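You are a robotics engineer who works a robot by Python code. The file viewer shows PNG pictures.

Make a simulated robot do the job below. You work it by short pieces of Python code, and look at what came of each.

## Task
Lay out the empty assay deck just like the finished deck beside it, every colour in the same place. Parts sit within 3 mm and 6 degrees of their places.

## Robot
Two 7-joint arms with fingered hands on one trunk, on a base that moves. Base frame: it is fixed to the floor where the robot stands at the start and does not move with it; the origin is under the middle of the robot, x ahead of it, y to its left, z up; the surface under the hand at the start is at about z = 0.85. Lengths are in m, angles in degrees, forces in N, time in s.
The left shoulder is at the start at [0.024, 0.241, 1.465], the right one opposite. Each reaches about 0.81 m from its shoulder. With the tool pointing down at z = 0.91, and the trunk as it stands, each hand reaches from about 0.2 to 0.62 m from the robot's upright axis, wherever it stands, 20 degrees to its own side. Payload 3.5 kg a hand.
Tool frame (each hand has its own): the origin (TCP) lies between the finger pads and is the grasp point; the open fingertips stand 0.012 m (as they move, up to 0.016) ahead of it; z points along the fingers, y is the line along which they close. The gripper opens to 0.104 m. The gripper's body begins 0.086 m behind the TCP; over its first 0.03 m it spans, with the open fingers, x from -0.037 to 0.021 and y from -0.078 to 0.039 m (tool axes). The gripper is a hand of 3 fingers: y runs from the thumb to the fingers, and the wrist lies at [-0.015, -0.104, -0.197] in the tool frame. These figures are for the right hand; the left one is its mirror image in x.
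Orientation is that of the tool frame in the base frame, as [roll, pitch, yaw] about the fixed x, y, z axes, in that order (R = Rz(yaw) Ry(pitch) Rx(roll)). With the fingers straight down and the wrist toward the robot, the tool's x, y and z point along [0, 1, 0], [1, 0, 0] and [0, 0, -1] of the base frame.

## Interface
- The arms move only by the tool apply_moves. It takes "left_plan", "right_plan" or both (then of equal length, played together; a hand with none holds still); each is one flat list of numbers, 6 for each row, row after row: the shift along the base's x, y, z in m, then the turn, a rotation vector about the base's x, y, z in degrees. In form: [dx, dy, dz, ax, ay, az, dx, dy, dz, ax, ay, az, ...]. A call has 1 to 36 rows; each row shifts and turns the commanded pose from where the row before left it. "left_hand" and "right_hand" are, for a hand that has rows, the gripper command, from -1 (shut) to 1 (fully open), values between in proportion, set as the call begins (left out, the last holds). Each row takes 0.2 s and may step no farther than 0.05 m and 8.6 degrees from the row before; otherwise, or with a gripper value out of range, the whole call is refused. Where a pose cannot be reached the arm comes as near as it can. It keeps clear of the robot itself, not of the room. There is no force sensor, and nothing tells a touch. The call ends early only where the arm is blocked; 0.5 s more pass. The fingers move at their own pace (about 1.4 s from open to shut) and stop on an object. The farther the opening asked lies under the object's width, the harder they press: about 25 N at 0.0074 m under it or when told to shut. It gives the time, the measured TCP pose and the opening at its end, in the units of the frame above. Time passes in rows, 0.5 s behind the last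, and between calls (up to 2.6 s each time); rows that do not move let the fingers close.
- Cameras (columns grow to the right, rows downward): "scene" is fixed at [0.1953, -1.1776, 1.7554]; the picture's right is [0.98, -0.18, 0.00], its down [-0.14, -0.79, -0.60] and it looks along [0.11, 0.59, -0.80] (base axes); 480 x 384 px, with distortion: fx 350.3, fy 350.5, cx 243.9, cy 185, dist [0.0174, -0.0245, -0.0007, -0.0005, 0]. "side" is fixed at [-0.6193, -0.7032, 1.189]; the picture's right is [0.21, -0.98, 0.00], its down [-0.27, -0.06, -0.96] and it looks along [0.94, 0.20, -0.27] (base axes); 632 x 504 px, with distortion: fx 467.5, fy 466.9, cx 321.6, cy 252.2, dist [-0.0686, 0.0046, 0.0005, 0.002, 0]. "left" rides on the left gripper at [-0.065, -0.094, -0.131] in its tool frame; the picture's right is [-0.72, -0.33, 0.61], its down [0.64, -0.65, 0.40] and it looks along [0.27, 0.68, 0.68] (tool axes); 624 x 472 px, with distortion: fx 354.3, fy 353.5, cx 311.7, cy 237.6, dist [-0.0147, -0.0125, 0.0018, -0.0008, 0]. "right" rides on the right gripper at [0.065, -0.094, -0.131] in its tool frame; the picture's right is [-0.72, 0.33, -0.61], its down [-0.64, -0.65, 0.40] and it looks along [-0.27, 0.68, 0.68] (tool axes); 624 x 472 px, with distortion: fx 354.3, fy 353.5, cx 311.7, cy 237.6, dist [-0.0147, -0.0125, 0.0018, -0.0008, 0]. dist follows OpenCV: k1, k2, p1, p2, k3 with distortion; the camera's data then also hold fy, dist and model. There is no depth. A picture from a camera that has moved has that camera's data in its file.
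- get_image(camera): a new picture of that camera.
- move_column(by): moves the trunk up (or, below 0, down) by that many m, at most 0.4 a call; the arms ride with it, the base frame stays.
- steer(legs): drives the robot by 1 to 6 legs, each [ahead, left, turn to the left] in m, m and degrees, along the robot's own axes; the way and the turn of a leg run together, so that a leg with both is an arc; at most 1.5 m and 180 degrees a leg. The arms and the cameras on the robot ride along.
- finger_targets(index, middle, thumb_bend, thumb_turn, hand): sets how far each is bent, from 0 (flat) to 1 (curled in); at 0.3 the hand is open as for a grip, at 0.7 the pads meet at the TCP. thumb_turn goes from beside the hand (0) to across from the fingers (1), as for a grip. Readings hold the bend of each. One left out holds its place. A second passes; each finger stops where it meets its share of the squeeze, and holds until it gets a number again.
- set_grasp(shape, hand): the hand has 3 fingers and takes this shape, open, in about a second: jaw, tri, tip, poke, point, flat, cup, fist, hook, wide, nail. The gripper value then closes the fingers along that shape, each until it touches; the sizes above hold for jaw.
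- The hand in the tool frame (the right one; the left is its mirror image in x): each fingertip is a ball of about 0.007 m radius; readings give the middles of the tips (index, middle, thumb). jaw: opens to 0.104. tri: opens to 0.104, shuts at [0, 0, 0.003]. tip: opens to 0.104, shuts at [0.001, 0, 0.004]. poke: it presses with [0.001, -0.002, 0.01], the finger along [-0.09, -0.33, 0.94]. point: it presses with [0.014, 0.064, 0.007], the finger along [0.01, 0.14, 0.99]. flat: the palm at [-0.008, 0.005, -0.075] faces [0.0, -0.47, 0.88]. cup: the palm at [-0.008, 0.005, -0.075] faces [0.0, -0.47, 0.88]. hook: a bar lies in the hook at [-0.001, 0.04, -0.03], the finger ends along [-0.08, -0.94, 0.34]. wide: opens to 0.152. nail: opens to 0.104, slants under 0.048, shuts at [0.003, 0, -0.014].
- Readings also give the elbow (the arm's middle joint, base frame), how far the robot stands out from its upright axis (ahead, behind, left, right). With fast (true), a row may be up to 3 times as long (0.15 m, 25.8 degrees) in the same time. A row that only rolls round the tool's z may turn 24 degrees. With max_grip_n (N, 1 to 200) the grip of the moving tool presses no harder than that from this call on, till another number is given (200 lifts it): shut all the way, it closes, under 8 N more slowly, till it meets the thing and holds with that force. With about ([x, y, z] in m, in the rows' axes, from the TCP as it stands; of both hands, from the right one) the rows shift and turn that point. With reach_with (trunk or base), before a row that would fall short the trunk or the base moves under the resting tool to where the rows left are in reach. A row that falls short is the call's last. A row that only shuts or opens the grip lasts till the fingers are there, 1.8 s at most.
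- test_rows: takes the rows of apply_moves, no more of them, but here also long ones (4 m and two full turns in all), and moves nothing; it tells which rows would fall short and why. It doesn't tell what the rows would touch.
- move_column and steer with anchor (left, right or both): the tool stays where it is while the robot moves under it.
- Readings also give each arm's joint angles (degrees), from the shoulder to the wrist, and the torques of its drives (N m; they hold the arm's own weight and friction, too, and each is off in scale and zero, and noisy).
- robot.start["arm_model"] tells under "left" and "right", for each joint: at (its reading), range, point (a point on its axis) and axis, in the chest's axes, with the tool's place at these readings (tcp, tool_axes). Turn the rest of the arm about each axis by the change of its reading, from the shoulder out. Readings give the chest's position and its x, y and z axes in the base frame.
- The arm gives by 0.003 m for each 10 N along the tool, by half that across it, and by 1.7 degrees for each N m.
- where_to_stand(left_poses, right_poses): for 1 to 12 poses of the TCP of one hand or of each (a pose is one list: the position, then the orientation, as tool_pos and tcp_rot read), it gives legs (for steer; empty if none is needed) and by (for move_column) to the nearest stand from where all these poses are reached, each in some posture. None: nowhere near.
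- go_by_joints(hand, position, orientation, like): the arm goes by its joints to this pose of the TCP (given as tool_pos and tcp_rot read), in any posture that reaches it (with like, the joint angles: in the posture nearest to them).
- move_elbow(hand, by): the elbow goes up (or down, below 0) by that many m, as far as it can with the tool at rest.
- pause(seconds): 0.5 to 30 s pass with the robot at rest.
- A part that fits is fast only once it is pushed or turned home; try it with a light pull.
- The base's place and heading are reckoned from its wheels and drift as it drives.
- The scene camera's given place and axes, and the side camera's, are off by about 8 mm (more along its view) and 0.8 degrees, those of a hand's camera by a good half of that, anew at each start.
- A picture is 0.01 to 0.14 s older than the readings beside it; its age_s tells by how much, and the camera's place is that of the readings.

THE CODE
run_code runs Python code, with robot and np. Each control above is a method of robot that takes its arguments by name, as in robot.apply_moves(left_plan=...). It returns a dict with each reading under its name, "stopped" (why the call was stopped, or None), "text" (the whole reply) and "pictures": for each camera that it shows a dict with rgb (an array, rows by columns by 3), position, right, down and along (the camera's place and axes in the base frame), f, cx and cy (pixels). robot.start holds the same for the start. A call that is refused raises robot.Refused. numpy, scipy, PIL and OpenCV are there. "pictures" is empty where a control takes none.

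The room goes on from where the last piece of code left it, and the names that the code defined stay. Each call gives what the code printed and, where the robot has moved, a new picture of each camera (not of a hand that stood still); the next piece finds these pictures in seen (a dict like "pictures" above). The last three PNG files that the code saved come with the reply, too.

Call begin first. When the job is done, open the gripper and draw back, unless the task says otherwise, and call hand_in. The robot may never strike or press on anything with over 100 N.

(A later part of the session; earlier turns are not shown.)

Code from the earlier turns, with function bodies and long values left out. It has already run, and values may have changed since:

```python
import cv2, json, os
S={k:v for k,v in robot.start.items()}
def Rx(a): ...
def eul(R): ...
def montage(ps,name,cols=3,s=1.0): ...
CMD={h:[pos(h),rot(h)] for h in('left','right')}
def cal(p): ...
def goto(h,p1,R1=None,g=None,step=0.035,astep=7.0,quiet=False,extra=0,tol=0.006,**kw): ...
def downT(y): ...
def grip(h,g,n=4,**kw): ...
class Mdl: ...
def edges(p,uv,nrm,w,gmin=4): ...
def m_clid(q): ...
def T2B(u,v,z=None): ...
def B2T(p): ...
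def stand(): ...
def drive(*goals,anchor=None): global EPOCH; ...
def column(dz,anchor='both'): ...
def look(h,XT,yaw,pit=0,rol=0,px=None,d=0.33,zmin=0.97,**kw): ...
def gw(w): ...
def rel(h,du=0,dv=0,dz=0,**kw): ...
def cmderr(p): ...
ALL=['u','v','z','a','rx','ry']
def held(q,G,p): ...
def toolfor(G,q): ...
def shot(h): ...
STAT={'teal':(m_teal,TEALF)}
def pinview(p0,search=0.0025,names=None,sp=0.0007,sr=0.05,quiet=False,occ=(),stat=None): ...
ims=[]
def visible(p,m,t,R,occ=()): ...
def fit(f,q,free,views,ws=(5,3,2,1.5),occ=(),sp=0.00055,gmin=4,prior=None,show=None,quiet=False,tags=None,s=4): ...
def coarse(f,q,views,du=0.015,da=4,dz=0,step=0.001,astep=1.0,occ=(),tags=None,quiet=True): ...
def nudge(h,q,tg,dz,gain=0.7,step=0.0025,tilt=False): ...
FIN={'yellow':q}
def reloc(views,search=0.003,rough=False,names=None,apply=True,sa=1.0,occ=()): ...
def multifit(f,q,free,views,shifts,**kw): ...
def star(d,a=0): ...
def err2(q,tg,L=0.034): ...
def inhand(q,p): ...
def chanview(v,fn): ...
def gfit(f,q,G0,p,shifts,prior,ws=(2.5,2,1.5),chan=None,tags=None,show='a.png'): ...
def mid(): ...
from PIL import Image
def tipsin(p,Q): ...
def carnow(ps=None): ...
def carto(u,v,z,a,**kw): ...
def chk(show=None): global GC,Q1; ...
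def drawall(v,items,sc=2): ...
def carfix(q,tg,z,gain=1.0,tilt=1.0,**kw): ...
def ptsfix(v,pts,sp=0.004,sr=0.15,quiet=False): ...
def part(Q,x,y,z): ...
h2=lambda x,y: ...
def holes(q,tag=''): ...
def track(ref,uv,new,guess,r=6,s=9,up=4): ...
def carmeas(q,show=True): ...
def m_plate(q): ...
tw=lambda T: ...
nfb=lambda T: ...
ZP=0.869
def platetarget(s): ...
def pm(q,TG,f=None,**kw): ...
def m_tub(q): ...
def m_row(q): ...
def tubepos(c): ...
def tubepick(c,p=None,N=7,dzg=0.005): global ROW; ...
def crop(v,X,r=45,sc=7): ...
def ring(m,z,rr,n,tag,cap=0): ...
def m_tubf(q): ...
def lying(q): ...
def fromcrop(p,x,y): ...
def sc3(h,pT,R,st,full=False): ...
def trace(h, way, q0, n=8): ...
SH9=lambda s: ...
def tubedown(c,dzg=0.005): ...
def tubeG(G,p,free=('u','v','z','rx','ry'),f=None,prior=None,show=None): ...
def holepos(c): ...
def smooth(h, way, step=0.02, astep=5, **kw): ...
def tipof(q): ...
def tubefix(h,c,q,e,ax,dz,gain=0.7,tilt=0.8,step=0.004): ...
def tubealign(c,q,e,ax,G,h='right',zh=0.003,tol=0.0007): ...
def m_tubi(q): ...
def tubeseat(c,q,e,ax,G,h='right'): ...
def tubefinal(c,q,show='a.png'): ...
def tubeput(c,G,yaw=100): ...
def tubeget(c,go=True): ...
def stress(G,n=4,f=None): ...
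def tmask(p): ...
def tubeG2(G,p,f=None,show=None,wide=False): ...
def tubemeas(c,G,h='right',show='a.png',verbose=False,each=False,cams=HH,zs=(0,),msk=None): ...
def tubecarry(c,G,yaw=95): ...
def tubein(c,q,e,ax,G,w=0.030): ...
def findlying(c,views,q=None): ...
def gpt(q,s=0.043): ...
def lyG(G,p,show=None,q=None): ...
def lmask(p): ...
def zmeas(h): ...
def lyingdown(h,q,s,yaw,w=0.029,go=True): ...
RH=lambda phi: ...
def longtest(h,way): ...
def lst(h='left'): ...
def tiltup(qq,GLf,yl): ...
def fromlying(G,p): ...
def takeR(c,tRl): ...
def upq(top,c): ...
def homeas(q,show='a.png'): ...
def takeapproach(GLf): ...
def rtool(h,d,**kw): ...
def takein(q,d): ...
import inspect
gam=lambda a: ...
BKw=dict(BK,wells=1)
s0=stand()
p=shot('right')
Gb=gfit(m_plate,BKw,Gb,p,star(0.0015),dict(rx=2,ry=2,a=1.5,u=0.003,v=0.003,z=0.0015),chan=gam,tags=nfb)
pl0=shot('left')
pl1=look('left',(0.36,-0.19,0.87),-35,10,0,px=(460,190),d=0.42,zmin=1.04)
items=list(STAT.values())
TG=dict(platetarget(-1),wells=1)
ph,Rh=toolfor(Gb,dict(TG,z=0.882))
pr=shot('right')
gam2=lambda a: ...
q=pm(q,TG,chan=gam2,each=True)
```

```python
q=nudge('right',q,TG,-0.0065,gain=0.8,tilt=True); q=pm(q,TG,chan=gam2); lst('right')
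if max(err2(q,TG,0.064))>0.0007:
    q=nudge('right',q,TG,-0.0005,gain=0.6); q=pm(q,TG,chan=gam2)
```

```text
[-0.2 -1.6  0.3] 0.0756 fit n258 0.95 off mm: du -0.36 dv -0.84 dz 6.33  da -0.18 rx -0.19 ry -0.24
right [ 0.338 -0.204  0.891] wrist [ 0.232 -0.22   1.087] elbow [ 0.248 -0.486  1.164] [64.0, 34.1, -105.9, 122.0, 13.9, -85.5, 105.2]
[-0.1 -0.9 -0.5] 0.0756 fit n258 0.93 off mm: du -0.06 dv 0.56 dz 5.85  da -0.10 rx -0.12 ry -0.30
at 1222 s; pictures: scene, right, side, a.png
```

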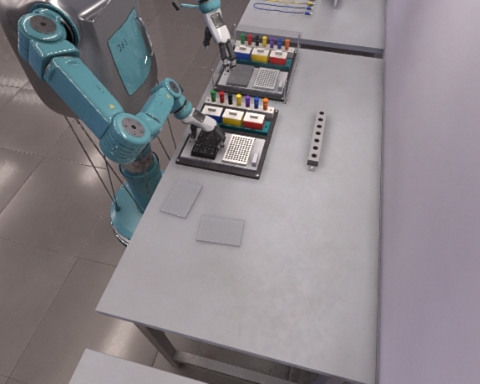

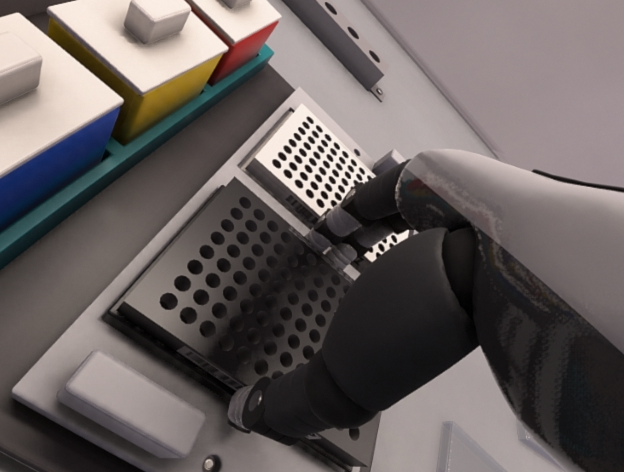

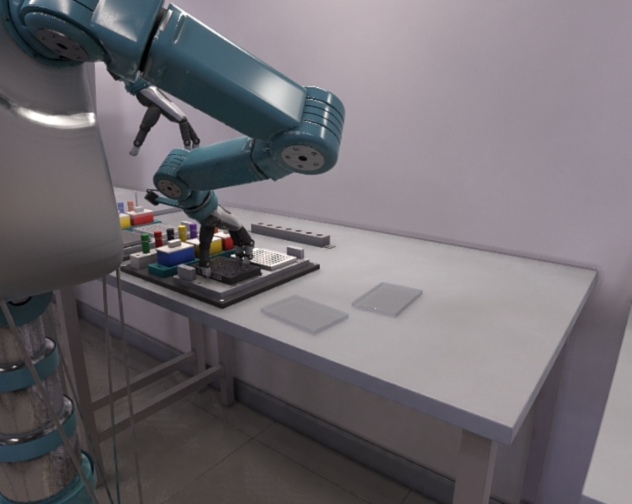

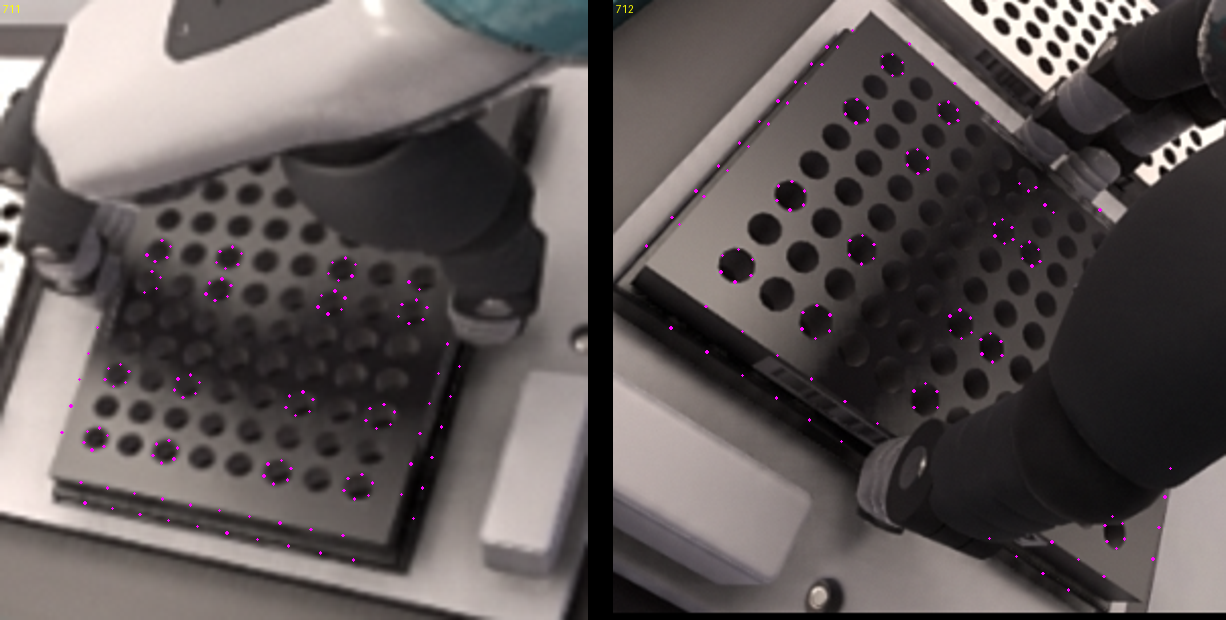

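```python
q=nudge('right',q,TG,-0.003,gain=0.4); q=pm(q,TG,chan=gam2)
q=nudge('right',q,TG,-0.0018,gain=0.3); q=pm(q,TG,chan=gam2)
```

```text
[ 0.5 -0.2 -1.1] 0.0756 fit n252 0.92 off mm: du 0.53 dv 0.18 dz 2.12  da -0.19 rx -0.14 ry -0.32
[ 1.1 -0.5 -0.1] 0.0755 fit n257 0.93 off mm: du 0.73 dv 0.19 dz 1.16  da -0.17 rx -0.30 ry -0.13
at 1223 s; pictures: scene, right, side, a.png
```

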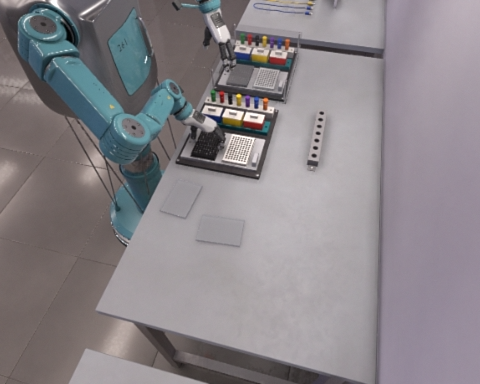

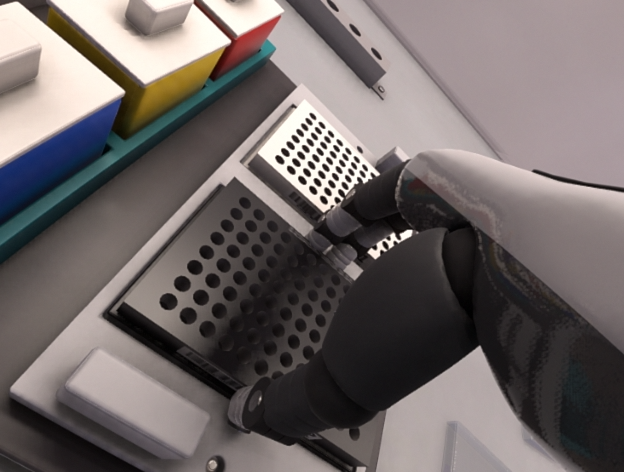

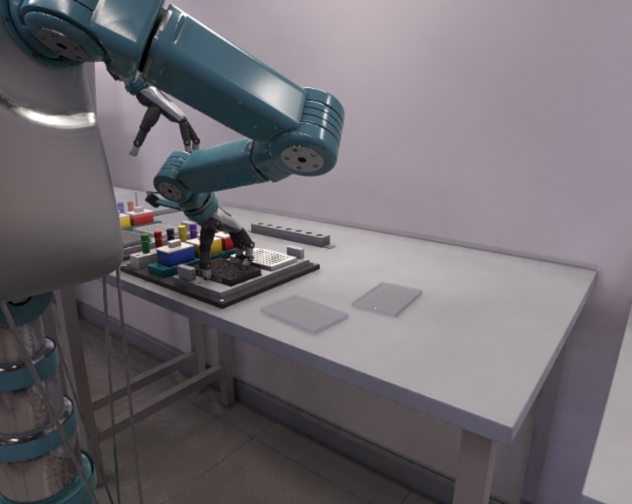

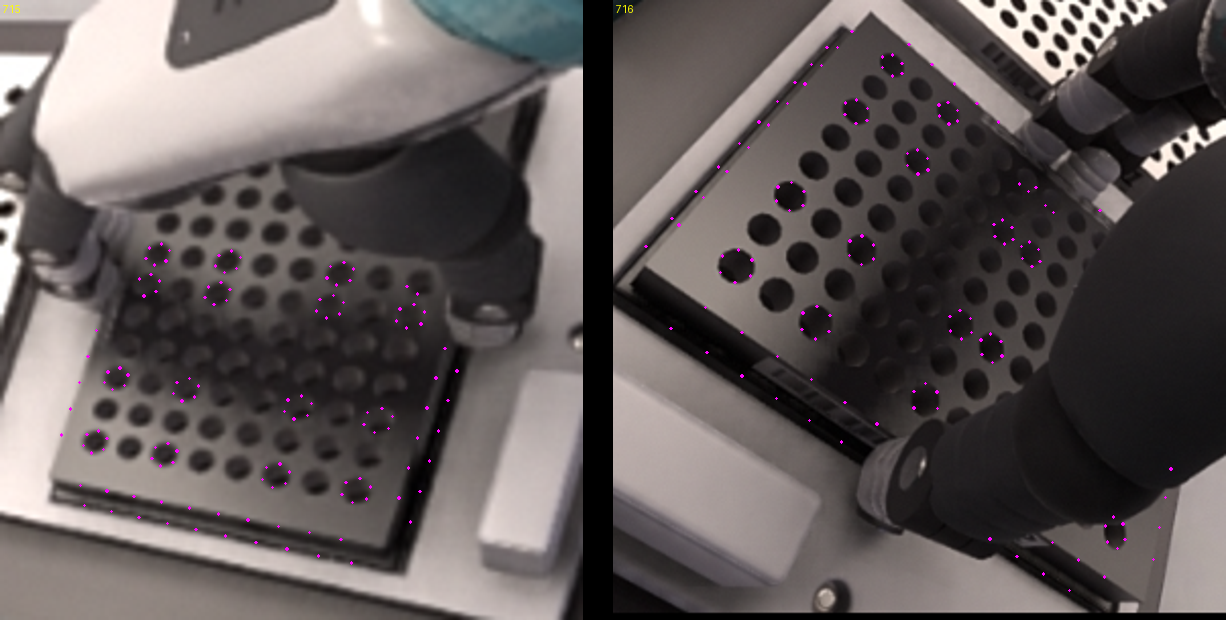

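```python
grip('right',gw(0.093),4); rel('right',dz=0.012,step=0.005,quiet=True); rel('right',dz=0.018,step=0.01,quiet=True); lst('right')
q=pm(dict(q,z=ZP),TG,chan=gam2,each=True)
FIN['black']={k:q[k] for k in ALL}; STAT['black']=(m_plate,dict({k:v for k,v in q.items() if not k.startswith('_')},z=ZP,rx=0,ry=0))
print(FIN['white'],FIN['black'])
```

```text
right [ 0.337 -0.203  0.915] wrist [ 0.232 -0.219  1.111] elbow [ 0.254 -0.491  1.17 ] [65.3, 34.7, -103.4, 125.5, 16.6, -88.7, 103.8]
[ 0.7  0.2 -0. ] 0.0912   left n156 0.95 off mm: du -0.80 dv 1.08 dz 0.93  da -0.23 rx 0.08 ry -0.40
  right n159 0.95 off mm: du -0.18 dv 0.15 dz -0.15  da -0.31 rx 0.24 ry -0.25
fit n316 0.94 off mm: du -0.41 dv 0.45 dz 0.01  da -0.31 rx 0.23 ry -0.24
{'u': np.float64(0.44791893226758794), 'v': np.float64(-0.20375882728379827), 'z': np.float64(0.8689462452006339), 'a': np.float64(90.05593901142133), 'rx': np.float64(-0.0020717327623628523), 'ry': np.float64(0.07504962231991415)} {'u': np.float64(0.33748046459224135), 'v': np.float64(-0.202504257205145), 'z': np.float64(0.8690053962660321), 'a': np.float64(89.77087263864915), 'rx': np.float64(0.2259588160628951), 'ry': np.float64(-0.24132598284506163)}
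at 1227 s; pictures: scene, right, side, a.png
```

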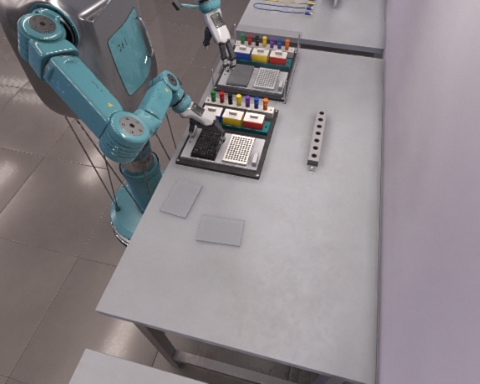

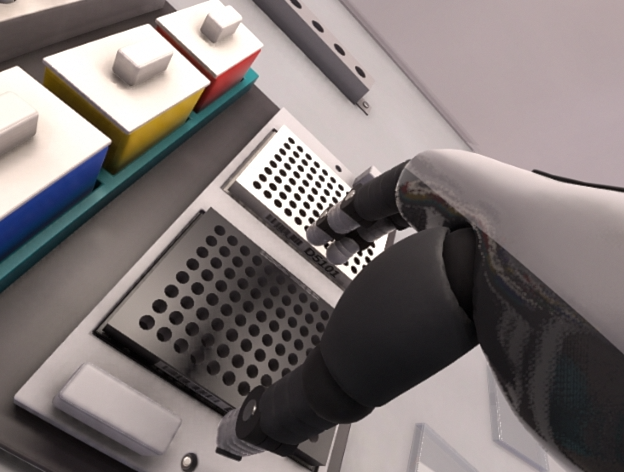

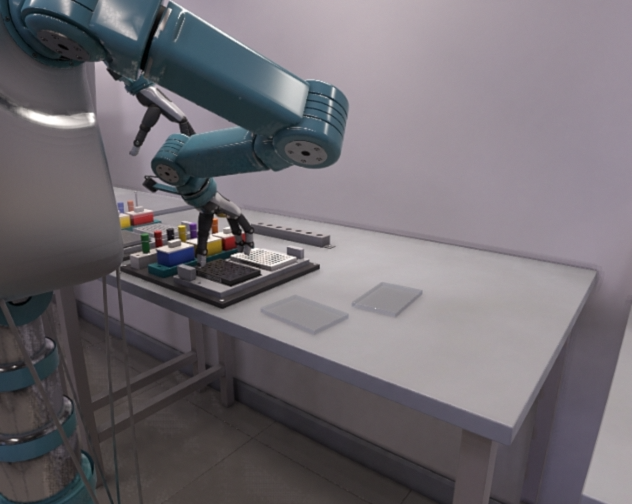

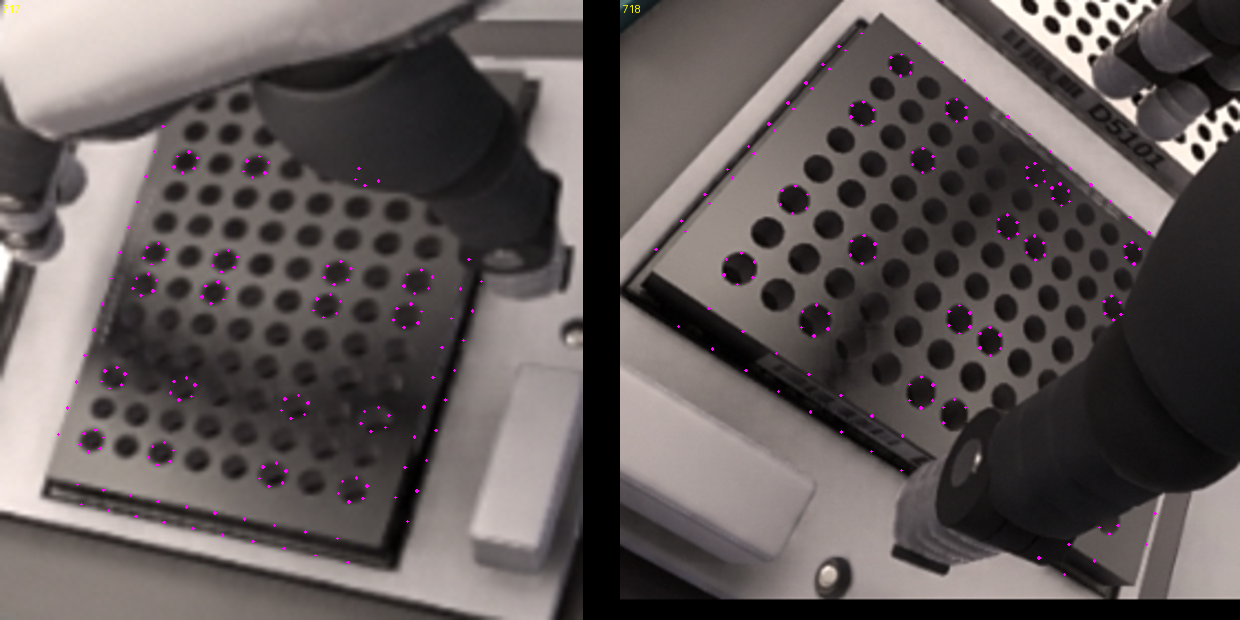

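```python
smooth('right',[(T2B(0.36,-0.25,0.935),downT(0)),(T2B(0.40,-0.42,0.97),downT(0))],step=0.025,astep=5); lst('right')
LV=[]
for X,yaw,pit,d in [((0.32,-0.428,0.855),0,0,0.30),((0.32,-0.428,0.855),40,0,0.30),((0.467,-0.503,0.855),0,0,0.30),((0.467,-0.503,0.855),-50,0,0.30)]:
    p=look('right',X,yaw,pit,0,px=(165,250),d=d,zmin=0.95)
    if p is not None: LV.append(p); lst('right')
montage(LV,'a.png',cols=2)
```

```text
right at [ 0.3998 -0.4207  0.9691] w 0.0912
right [ 0.4   -0.421  0.969] wrist [ 0.295 -0.436  1.166] elbow [ 0.125 -0.634  1.269] [78.7, 75.9, -103.1, 125.0, 32.0, -53.9, 74.9]
right [ 0.268 -0.495  0.986] wrist [ 0.163 -0.51   1.183] elbow [-0.038 -0.652  1.318] [75.0, 108.8, -108.8, 141.8, 25.3, -40.4, 65.9]
right [ 0.322 -0.513  0.986] wrist [ 0.252 -0.591  1.183] elbow [ 0.018 -0.656  1.322] [55.4, 100.0, -81.9, 116.8, 104.3, -27.0, -34.2]
right [ 0.416 -0.569  0.987] wrist [ 0.311 -0.584  1.183] elbow [ 0.063 -0.654  1.292] [55.5, 89.7, -75.2, 106.9, 59.5, -34.9, 37.3]
right [ 0.382 -0.507  0.987] wrist [ 0.303 -0.437  1.184] elbow [ 0.115 -0.635  1.247] [54.4, 75.7, -71.9, 124.6, 35.0, -88.6, 106.7]
at 1238 s; pictures: scene, right, side, a.png
```

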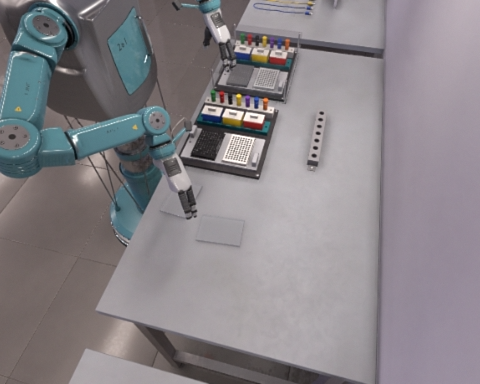

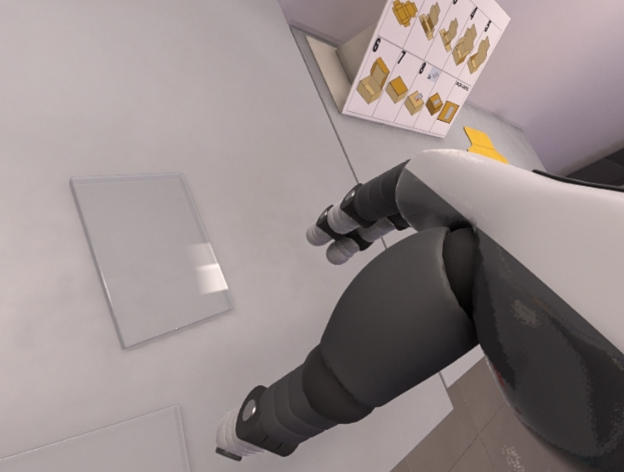

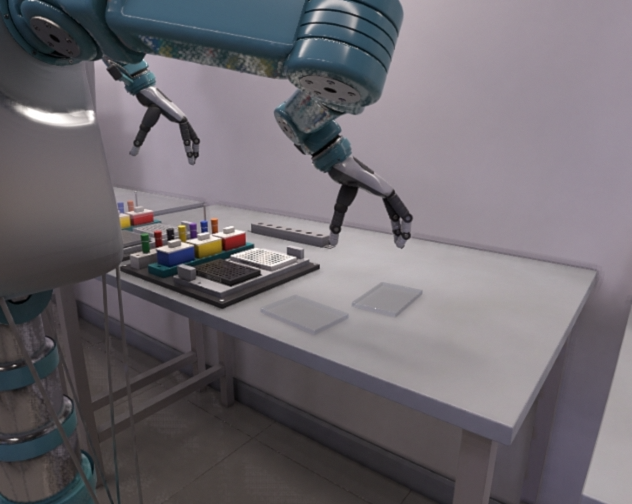

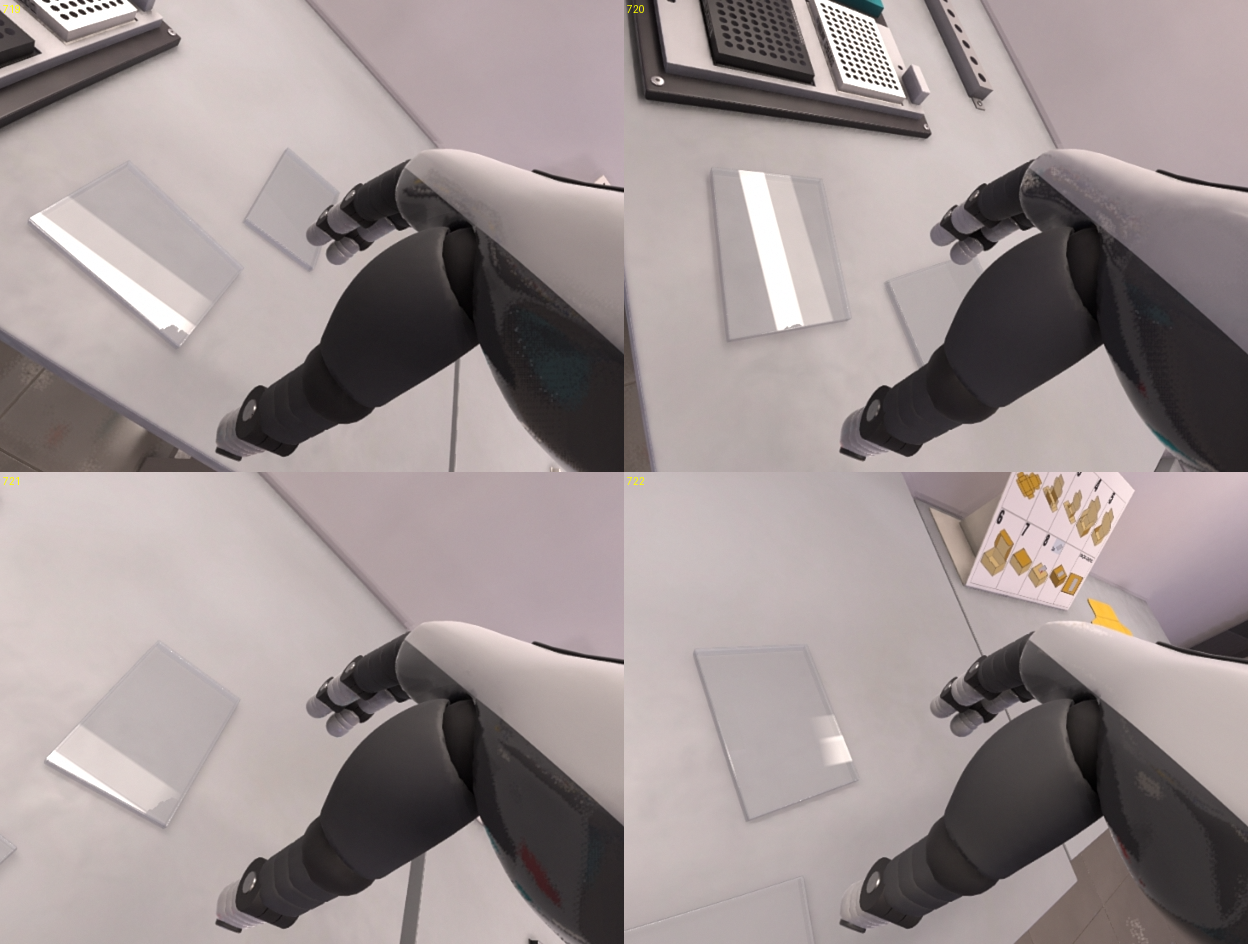

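```python
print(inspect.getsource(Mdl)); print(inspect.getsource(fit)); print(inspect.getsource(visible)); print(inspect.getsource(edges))
def stretch(im,lo=2,hi=90):
    a=im.astype(np.float32); l,h=np.percentile(a,[lo,hi]); return np.clip((a-l)/(h-l+1e-6)*235,0,255).astype(np.uint8)
ims=[stretch(crop(cal(LV[i]),T2B(*X),r=115,sc=3),3,80) for i,X in [(0,(0.32,-0.428,0.855)),(1,(0.32,-0.428,0.855)),(2,(0.467,-0.503,0.855)),(3,(0.467,-0.503,0.855))]]
montage(ims,'a.png',cols=2)
```

```text
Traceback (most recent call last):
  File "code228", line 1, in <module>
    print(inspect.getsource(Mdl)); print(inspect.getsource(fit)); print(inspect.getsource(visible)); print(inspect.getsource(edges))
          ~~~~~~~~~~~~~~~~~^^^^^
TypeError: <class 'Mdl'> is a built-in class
at 1238 s; pictures: none, as the robot has not moved
```

```python
def stretch(im,lo=2,hi=90):
    a=im.astype(np.float32); l,h=np.percentile(a,[lo,hi]); return np.clip((a-l)/(h-l+1e-6)*235,0,255).astype(np.uint8)
ims=[stretch(crop(cal(LV[i]),T2B(*X),r=115,sc=3),3,80) for i,X in [(0,(0.32,-0.428,0.855)),(1,(0.32,-0.428,0.855)),(2,(0.467,-0.503,0.855)),(3,(0.467,-0.503,0.855))]]
montage(ims,'a.png',cols=2)
```

```text
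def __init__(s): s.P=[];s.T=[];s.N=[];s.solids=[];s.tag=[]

at 1238 s; pictures: a.png
```

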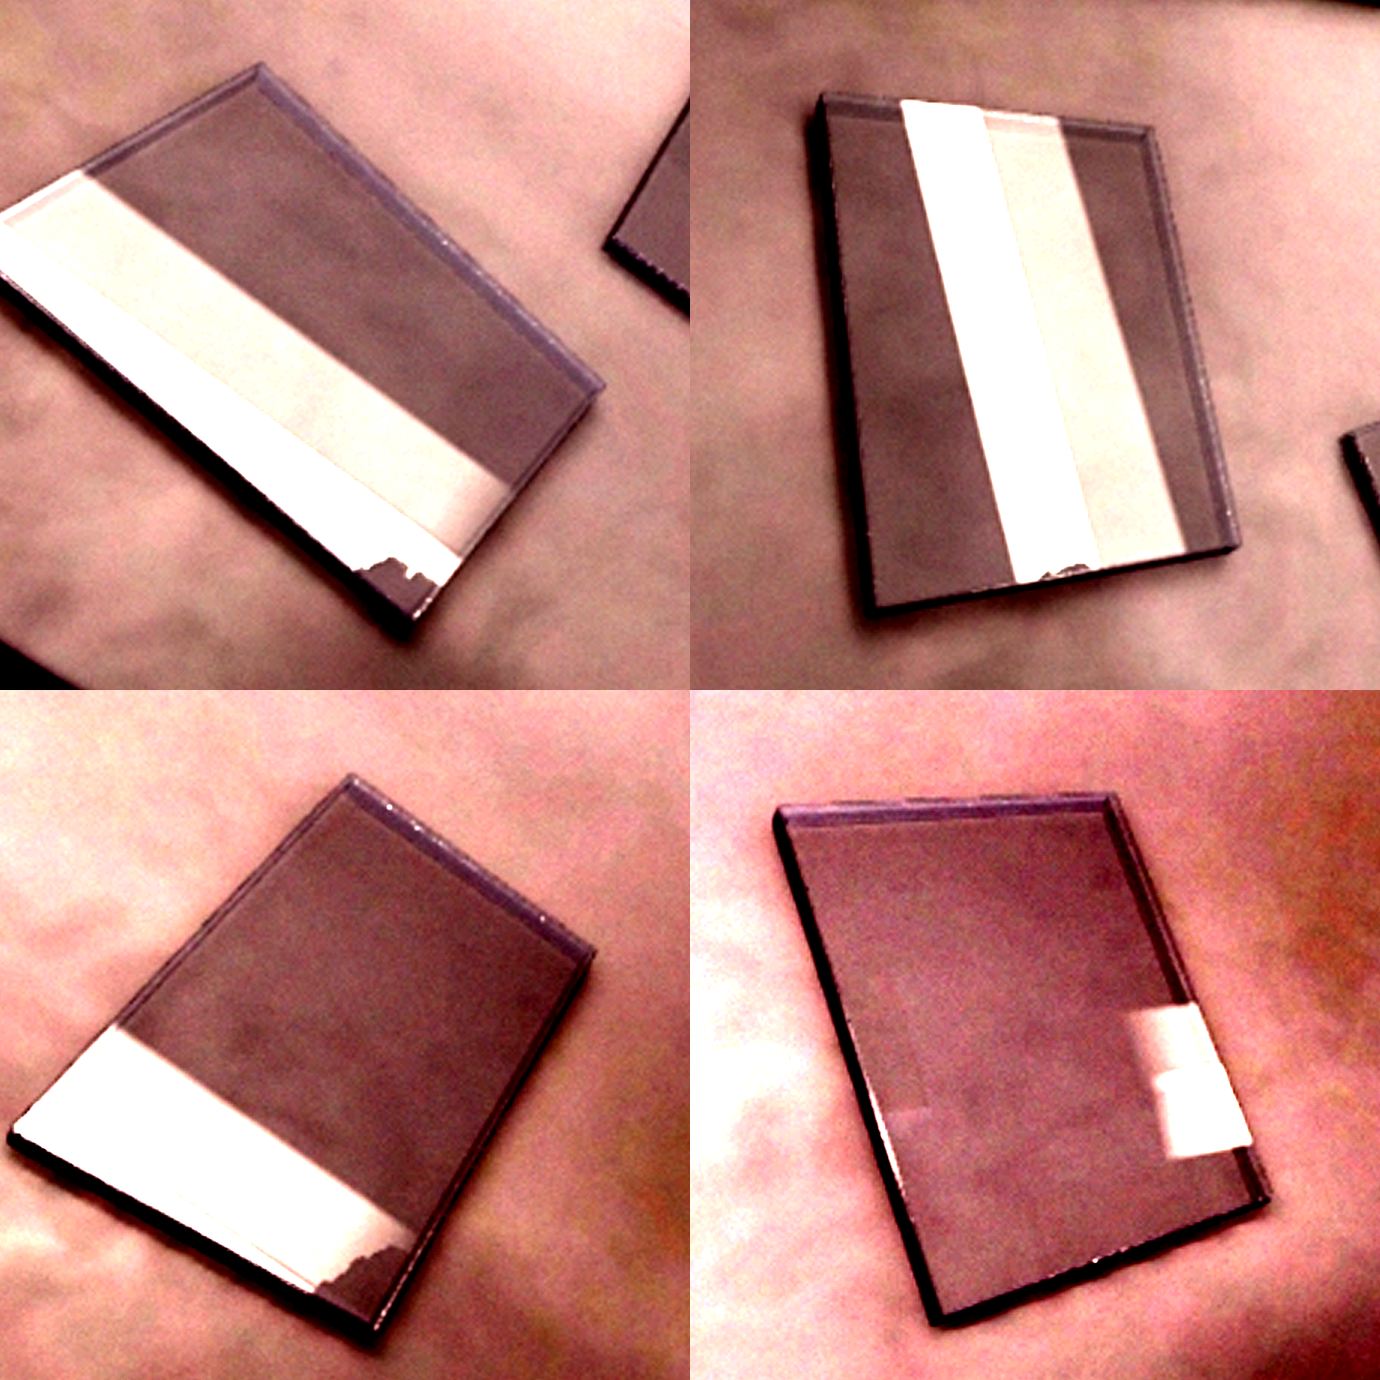

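```python
def boost(a):
    g=a.mean(2); return np.clip((g-cv2.GaussianBlur(g,(0,0),8))*3+128,0,255)
VB=[chanview(p,boost) for p in LV]
CL0=dict(u=0.32,v=-0.428,z=0.849,a=85,rx=0,ry=0,L=0.1296,W=0.0873,H=0.009,bot=1)
L2=coarse(m_clid,CL0,VB[:2],0.014,5); L1=coarse(m_clid,dict(CL0,u=0.467,v=-0.503,a=4),VB[2:],0.014,5)
for H0 in (0.007,0.009,0.011):
    a=fit(m_clid,dict(L2,H=H0),['u','v','a','L','W','H'],VB[:2],ws=(3,2,1.5,1.5),gmin=5)
    b=fit(m_clid,dict(L1,H=H0),['u','v','a','L','W','H'],VB[2:],ws=(3,2,1.5,1.5),gmin=5)
L2=fit(m_clid,L2,['u','v','a','L','W','H'],VB[:2],ws=(3,2,1.5,1.5),gmin=5,show='a.png')
L1=fit(m_clid,L1,['u','v','a','L','W','H'],VB[2:],ws=(3,2,1.5,1.5),gmin=5,show='b.png')
```

```text
u=320.72(0.44) v=-423.93(0.40) a=84.93(0.06) L=127.49(0.24) W=86.38(0.18) H=10.37(0.23) | n=137/137 in=0.97 med=0.15 emax=0.7
u=470.91(0.44) v=-504.60(0.40) a=5.12(0.06) L=128.24(0.26) W=86.32(0.18) H=9.56(0.25) | n=137/140 in=0.96 med=0.16 emax=1.3
u=320.72(0.44) v=-423.93(0.40) a=84.93(0.06) L=127.49(0.24) W=86.38(0.18) H=10.37(0.23) | n=137/137 in=0.97 med=0.15 emax=0.7
u=471.55(0.44) v=-504.54(0.40) a=5.10(0.05) L=129.31(0.27) W=87.58(0.18) H=9.07(0.25) | n=138/140 in=0.91 med=0.15 emax=0.5
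u=320.81(0.44) v=-423.40(0.40) a=84.95(0.06) L=128.44(0.24) W=86.45(0.19) H=10.21(0.24) | n=138/138 in=0.97 med=0.16 emax=0.6
u=471.55(0.44) v=-504.54(0.40) a=5.10(0.05) L=129.30(0.26) W=87.57(0.18) H=9.09(0.25) | n=138/140 in=0.91 med=0.15 emax=0.5
u=320.72(0.44) v=-423.93(0.40) a=84.93(0.06) L=127.49(0.24) W=86.38(0.18) H=10.37(0.23) | n=137/137 in=0.97 med=0.15 emax=0.7
u=471.55(0.44) v=-504.54(0.40) a=5.10(0.05) L=129.31(0.27) W=87.58(0.18) H=9.07(0.25) | n=138/140 in=0.91 med=0.15 emax=0.5
at 1238 s; pictures: a.png, b.png
```

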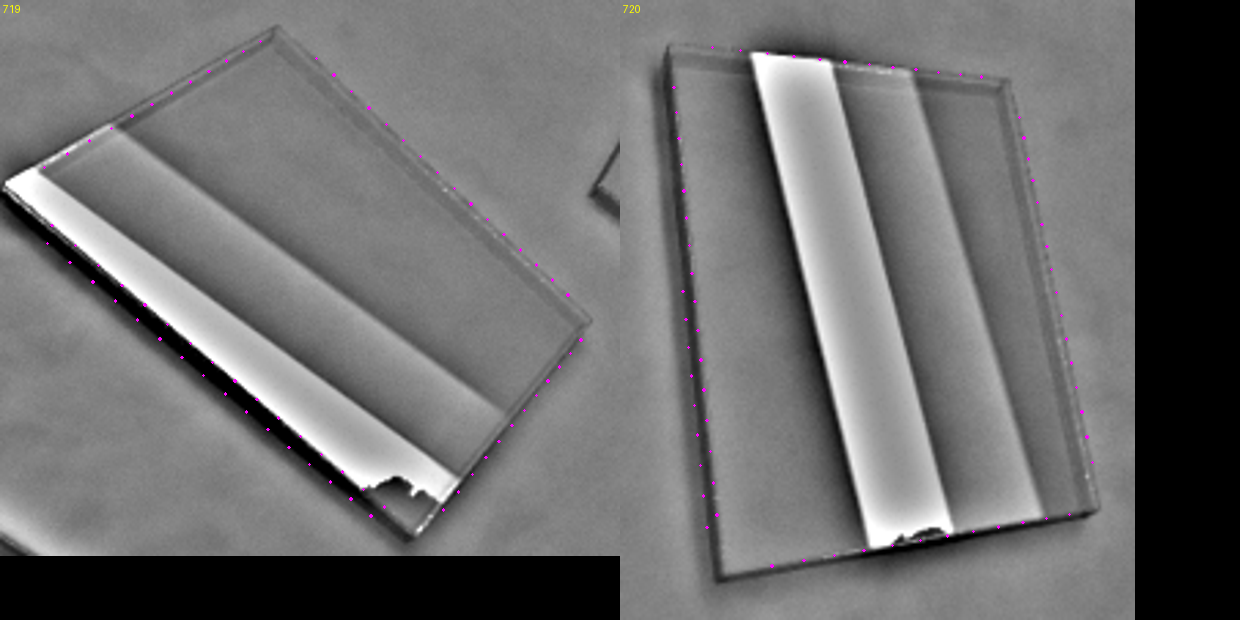

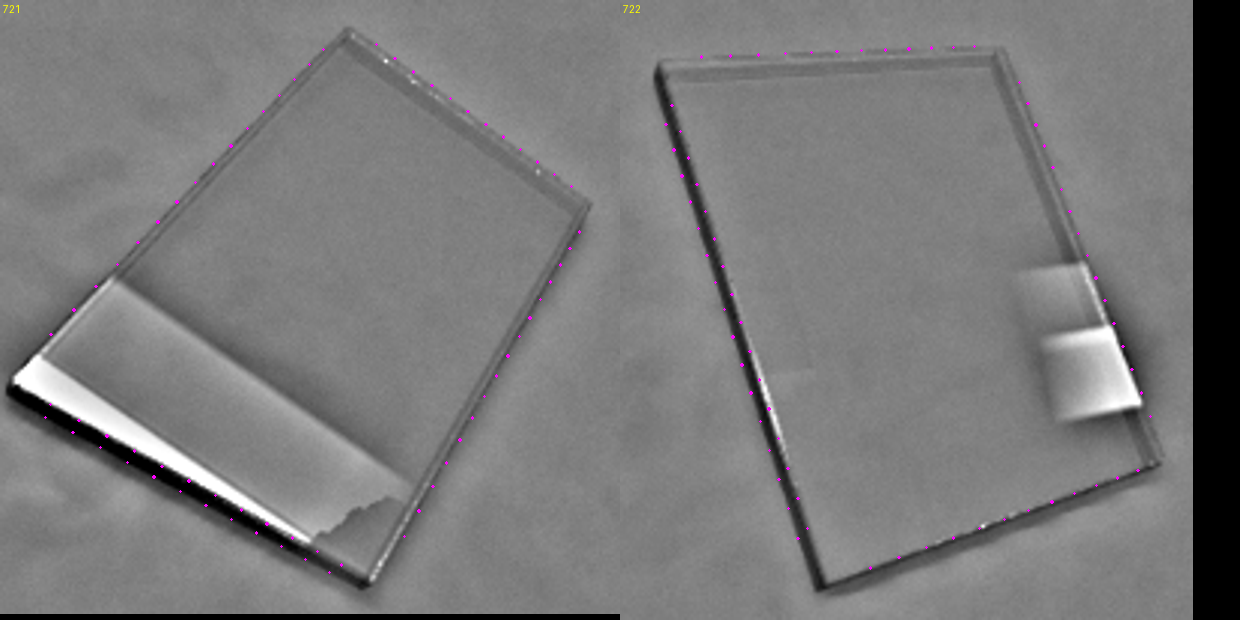

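```python
CLD=dict(L=0.1294,W=0.0874,H=0.0092,bot=1,rx=0,ry=0)
clean=lambda q:{k:v for k,v in q.items() if not k.startswith('_')}
L2=multifit(m_clid,dict(clean(L2),**CLD),['u','v','a'],VB[:2],SH9(0.0008),ws=(2,1.5,1.5),gmin=5); L1=multifit(m_clid,dict(clean(L1),**CLD),['u','v','a'],VB[2:],SH9(0.0008),ws=(2,1.5,1.5),gmin=5)
print([(round(q['u'],4),round(q['v'],4),round(q['a'],2),q['_n'],round(q['_in'],2)) for q in (L1,L2)])
def lidpose(q,yaw,xoff,z,pit=-0.8):
    R=downT(yaw)*Rx(pit); return T2B(q['u'],q['v'],z)+downT(yaw).apply([xoff,0,0]),R
def lidhover(q,dy,xoff):
    p1,R1=lidpose(q,q['a']+dy,xoff,0.885); r=goto('right',p1,R1,step=0.015,extra=1,quiet=True); assert not r['bad']
    p=shot('right'); q2=multifit(m_clid,clean(q),['u','v','a'],[chanview(p,boost)],SH9(0.001),ws=(2.5,1.5,1.5),gmin=5,sp=0.0001,show='a.png')
    print('refit',np.round([(q2[k]-q[k])*1000 for k in 'uv'],1),round(q2['a']-q['a'],2),q2['_n'],round(q2['_in'],2),'cmd',cmderr(p)); return q2,p
p1,R1=lidpose(L2,L2['a']-90,-0.002,0.94)
smooth('right',[(p1,R1)],step=0.03,astep=6); grip('right',1,3,max_grip_n=200); lst('right')
q,p=lidhover(L2,-90,-0.002); lst('right')
```

```text
[(np.float64(0.4718), np.float64(-0.5042), np.float64(5.04), 138, 0.93), (np.float64(0.3216), np.float64(-0.423), np.float64(84.97), 138, 0.88)]
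right at [ 0.3199 -0.4254  0.9402] w 0.0912
right [ 0.32  -0.426  0.94 ] wrist [ 0.212 -0.431  1.136] elbow [ 0.08  -0.648  1.254] [43.0, 82.3, -80.4, 136.6, 13.0, -60.3, 87.8]
refit [-1.  -0.2] -0.27 47 0.89 cmd (array([ 0.5, -1. ,  0.7]), array([ 0.02, -0.06, -0.09]))
right [ 0.322 -0.426  0.885] wrist [ 0.214 -0.432  1.081] elbow [ 0.096 -0.639  1.228] [43.8, 77.0, -89.1, 128.5, 4.2, -56.8, 93.9]
at 1243 s; pictures: scene, right, side, a.png
```

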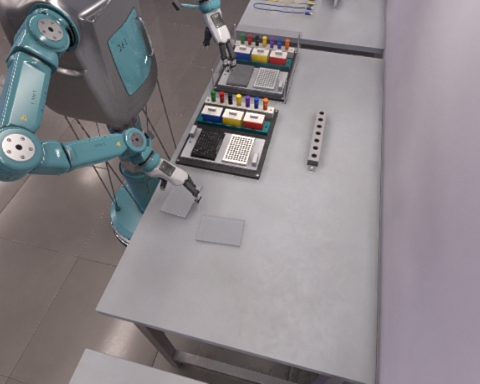

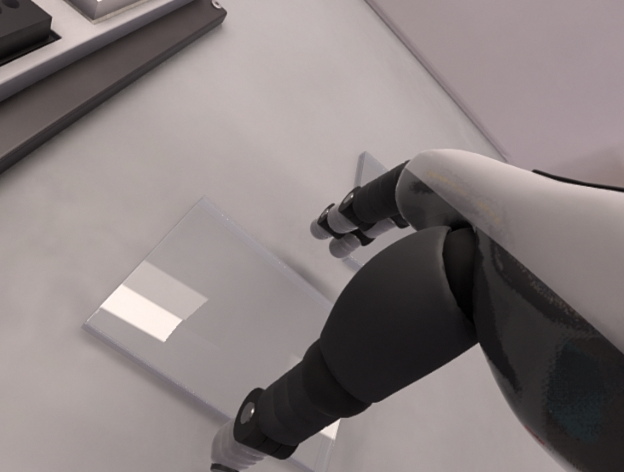

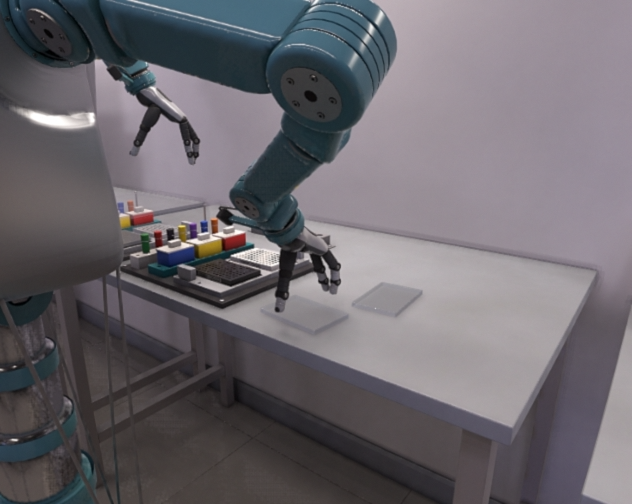

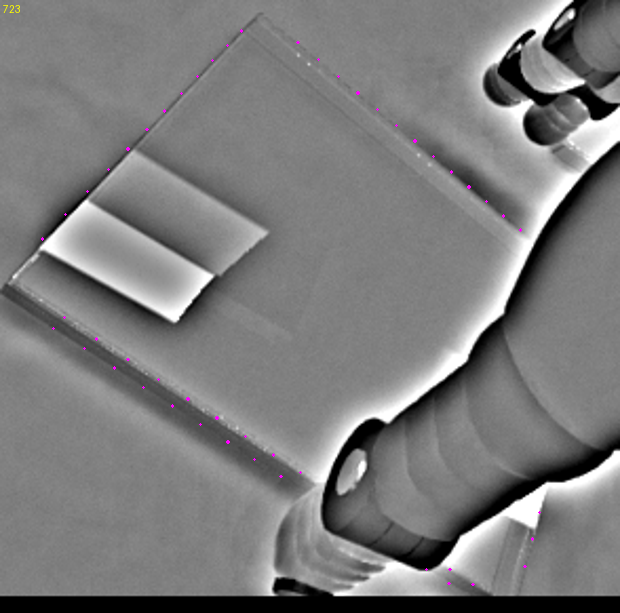

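```python
def liddown(q,dy,xoff,w=0.096):
    p1,R1=lidpose(q,q['a']+dy,xoff,0.8685); r=goto('right',p1,R1,step=0.006,extra=1,quiet=True); assert not r['bad']
    grip('right',gw(w),3); z,p=zmeas('right'); print('z',round(z,4),cmderr(p)[0],S['right_fingertips']); zs=[z]; cz=[0.8685]
    for i in range(8):
        rel('right',dz=-0.0012,step=0.002,quiet=True,extra=1); z,p=zmeas('right'); zs.append(z); cz.append(cz[-1]-0.0012)
        if len(zs)>=3 and z<0.8655 and zs[-3]-z<0.0010: break
        if z<0.8600: break
    print('cmd',np.round(cz,4)); print('zs ',np.round(zs,4),cmderr(p),S['right_fingertips']); return np.array(zs),np.array(cz),p
L2=dict(L2,u=0.5*(q['u']+L2['u']),v=0.5*(q['v']+L2['v']),a=0.5*(q['a']+L2['a']))
zs,cz,p=liddown(L2,-90,-0.002)
```

```text
z 0.8699 [ 0.5 -0.7  1.3] [[0.006, 0.0531, 0.0056], [-0.0105, 0.0547, 0.0033], [-0.0006, -0.0552, 0.0027]]
cmd [0.8685 0.8673 0.8661 0.8649 0.8637 0.8625 0.8613 0.8601 0.8589]
zs  [0.8699 0.8681 0.8669 0.8654 0.8637 0.8624 0.8617 0.8609 0.8595] (array([-0.8, -0.3,  0.3]), array([ 0.01, -0.27,  0.17])) [[0.006, 0.0531, 0.0056], [-0.0107, 0.0549, 0.0031], [0.0005, -0.0566, 0.0018]]
at 1249 s; pictures: scene, right, side
```

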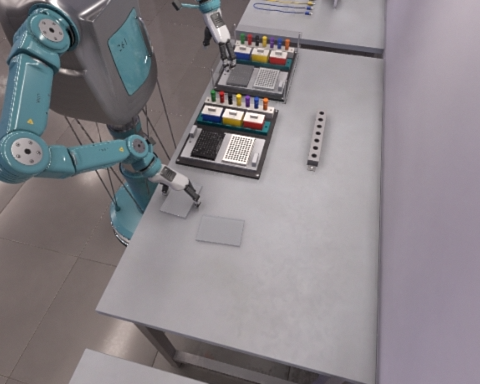

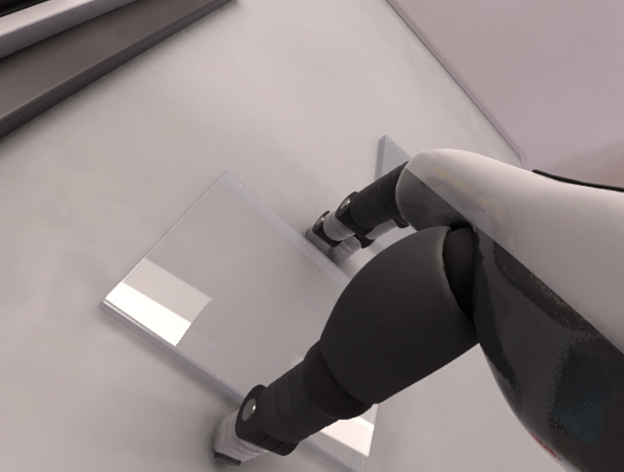

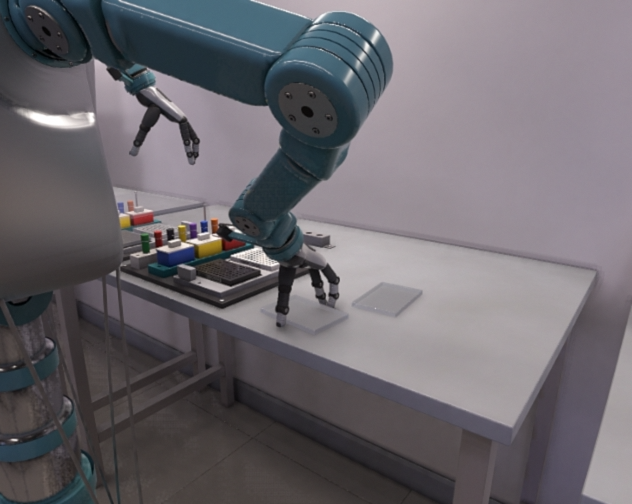

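```python
ps=[p]
for i in range(2):
    rel('right',dz=-0.001,step=0.002,quiet=True,extra=1); z,p=zmeas('right'); ps.append(p); print(round(B2T(CMD['right'][0])[2],4),round(z,4),cmderr(p),S['right_fingertips'],S['right_joint torques'])
for p in ps:
    q=multifit(m_clid,clean(L2),['u','v','z','a'],[chanview(p,boost)],SH9(0.001),ws=(2.5,1.5,1.5),gmin=5,sp=0.0001,prior=dict(z=0.003)); Gq=inhand(q,p); print(np.round(Gq[0]*1000,1),eul(Gq[1]),q['_n'],round(q['_in'],2))
cr=lambda p,x,y,r=45,sc=7: cv2.resize(np.ascontiguousarray(p['rgb'][max(y-r,0):y+r,x-r:x+r]),None,fx=sc,fy=sc,interpolation=cv2.INTER_CUBIC)
montage([cr(p,232,427,45,5) for p in ps]+[cr(p,330,240,45,5) for p in ps],'a.png',cols=3)
```

```text
0.8579 0.8607 (array([0. , 0.5, 2.7]), array([-0.15, -0.37,  0.06])) [[0.0053, 0.052, 0.0058], [-0.0105, 0.0556, 0.0036], [0.0003, -0.0573, 0.0023]] [3.39, 5.1, 1.88, 1.95, 0.01, 0.06, 0.2]
0.8569 0.8611 (array([ 0. , -0.2,  4.2]), array([-0.22, -0.67,  0.04])) [[0.0053, 0.052, 0.0058], [-0.0105, 0.0556, 0.0036], [-0.0001, -0.0549, 0.0018]] [3.67, 4.88, 1.43, 1.87, 0.24, 0.23, 0.07]
[ 1.4 -0.6  9.9] [-178.93, -0.04, -0.04] 41 0.88
[ 1.4 -0.4 12.4] [-178.81, 0.12, 0.0] 44 0.86
[ 1.3 -0.5 12.5] [-178.51, 0.16, -0.03] 45 0.84
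at 1251 s; pictures: scene, side, a.png
```

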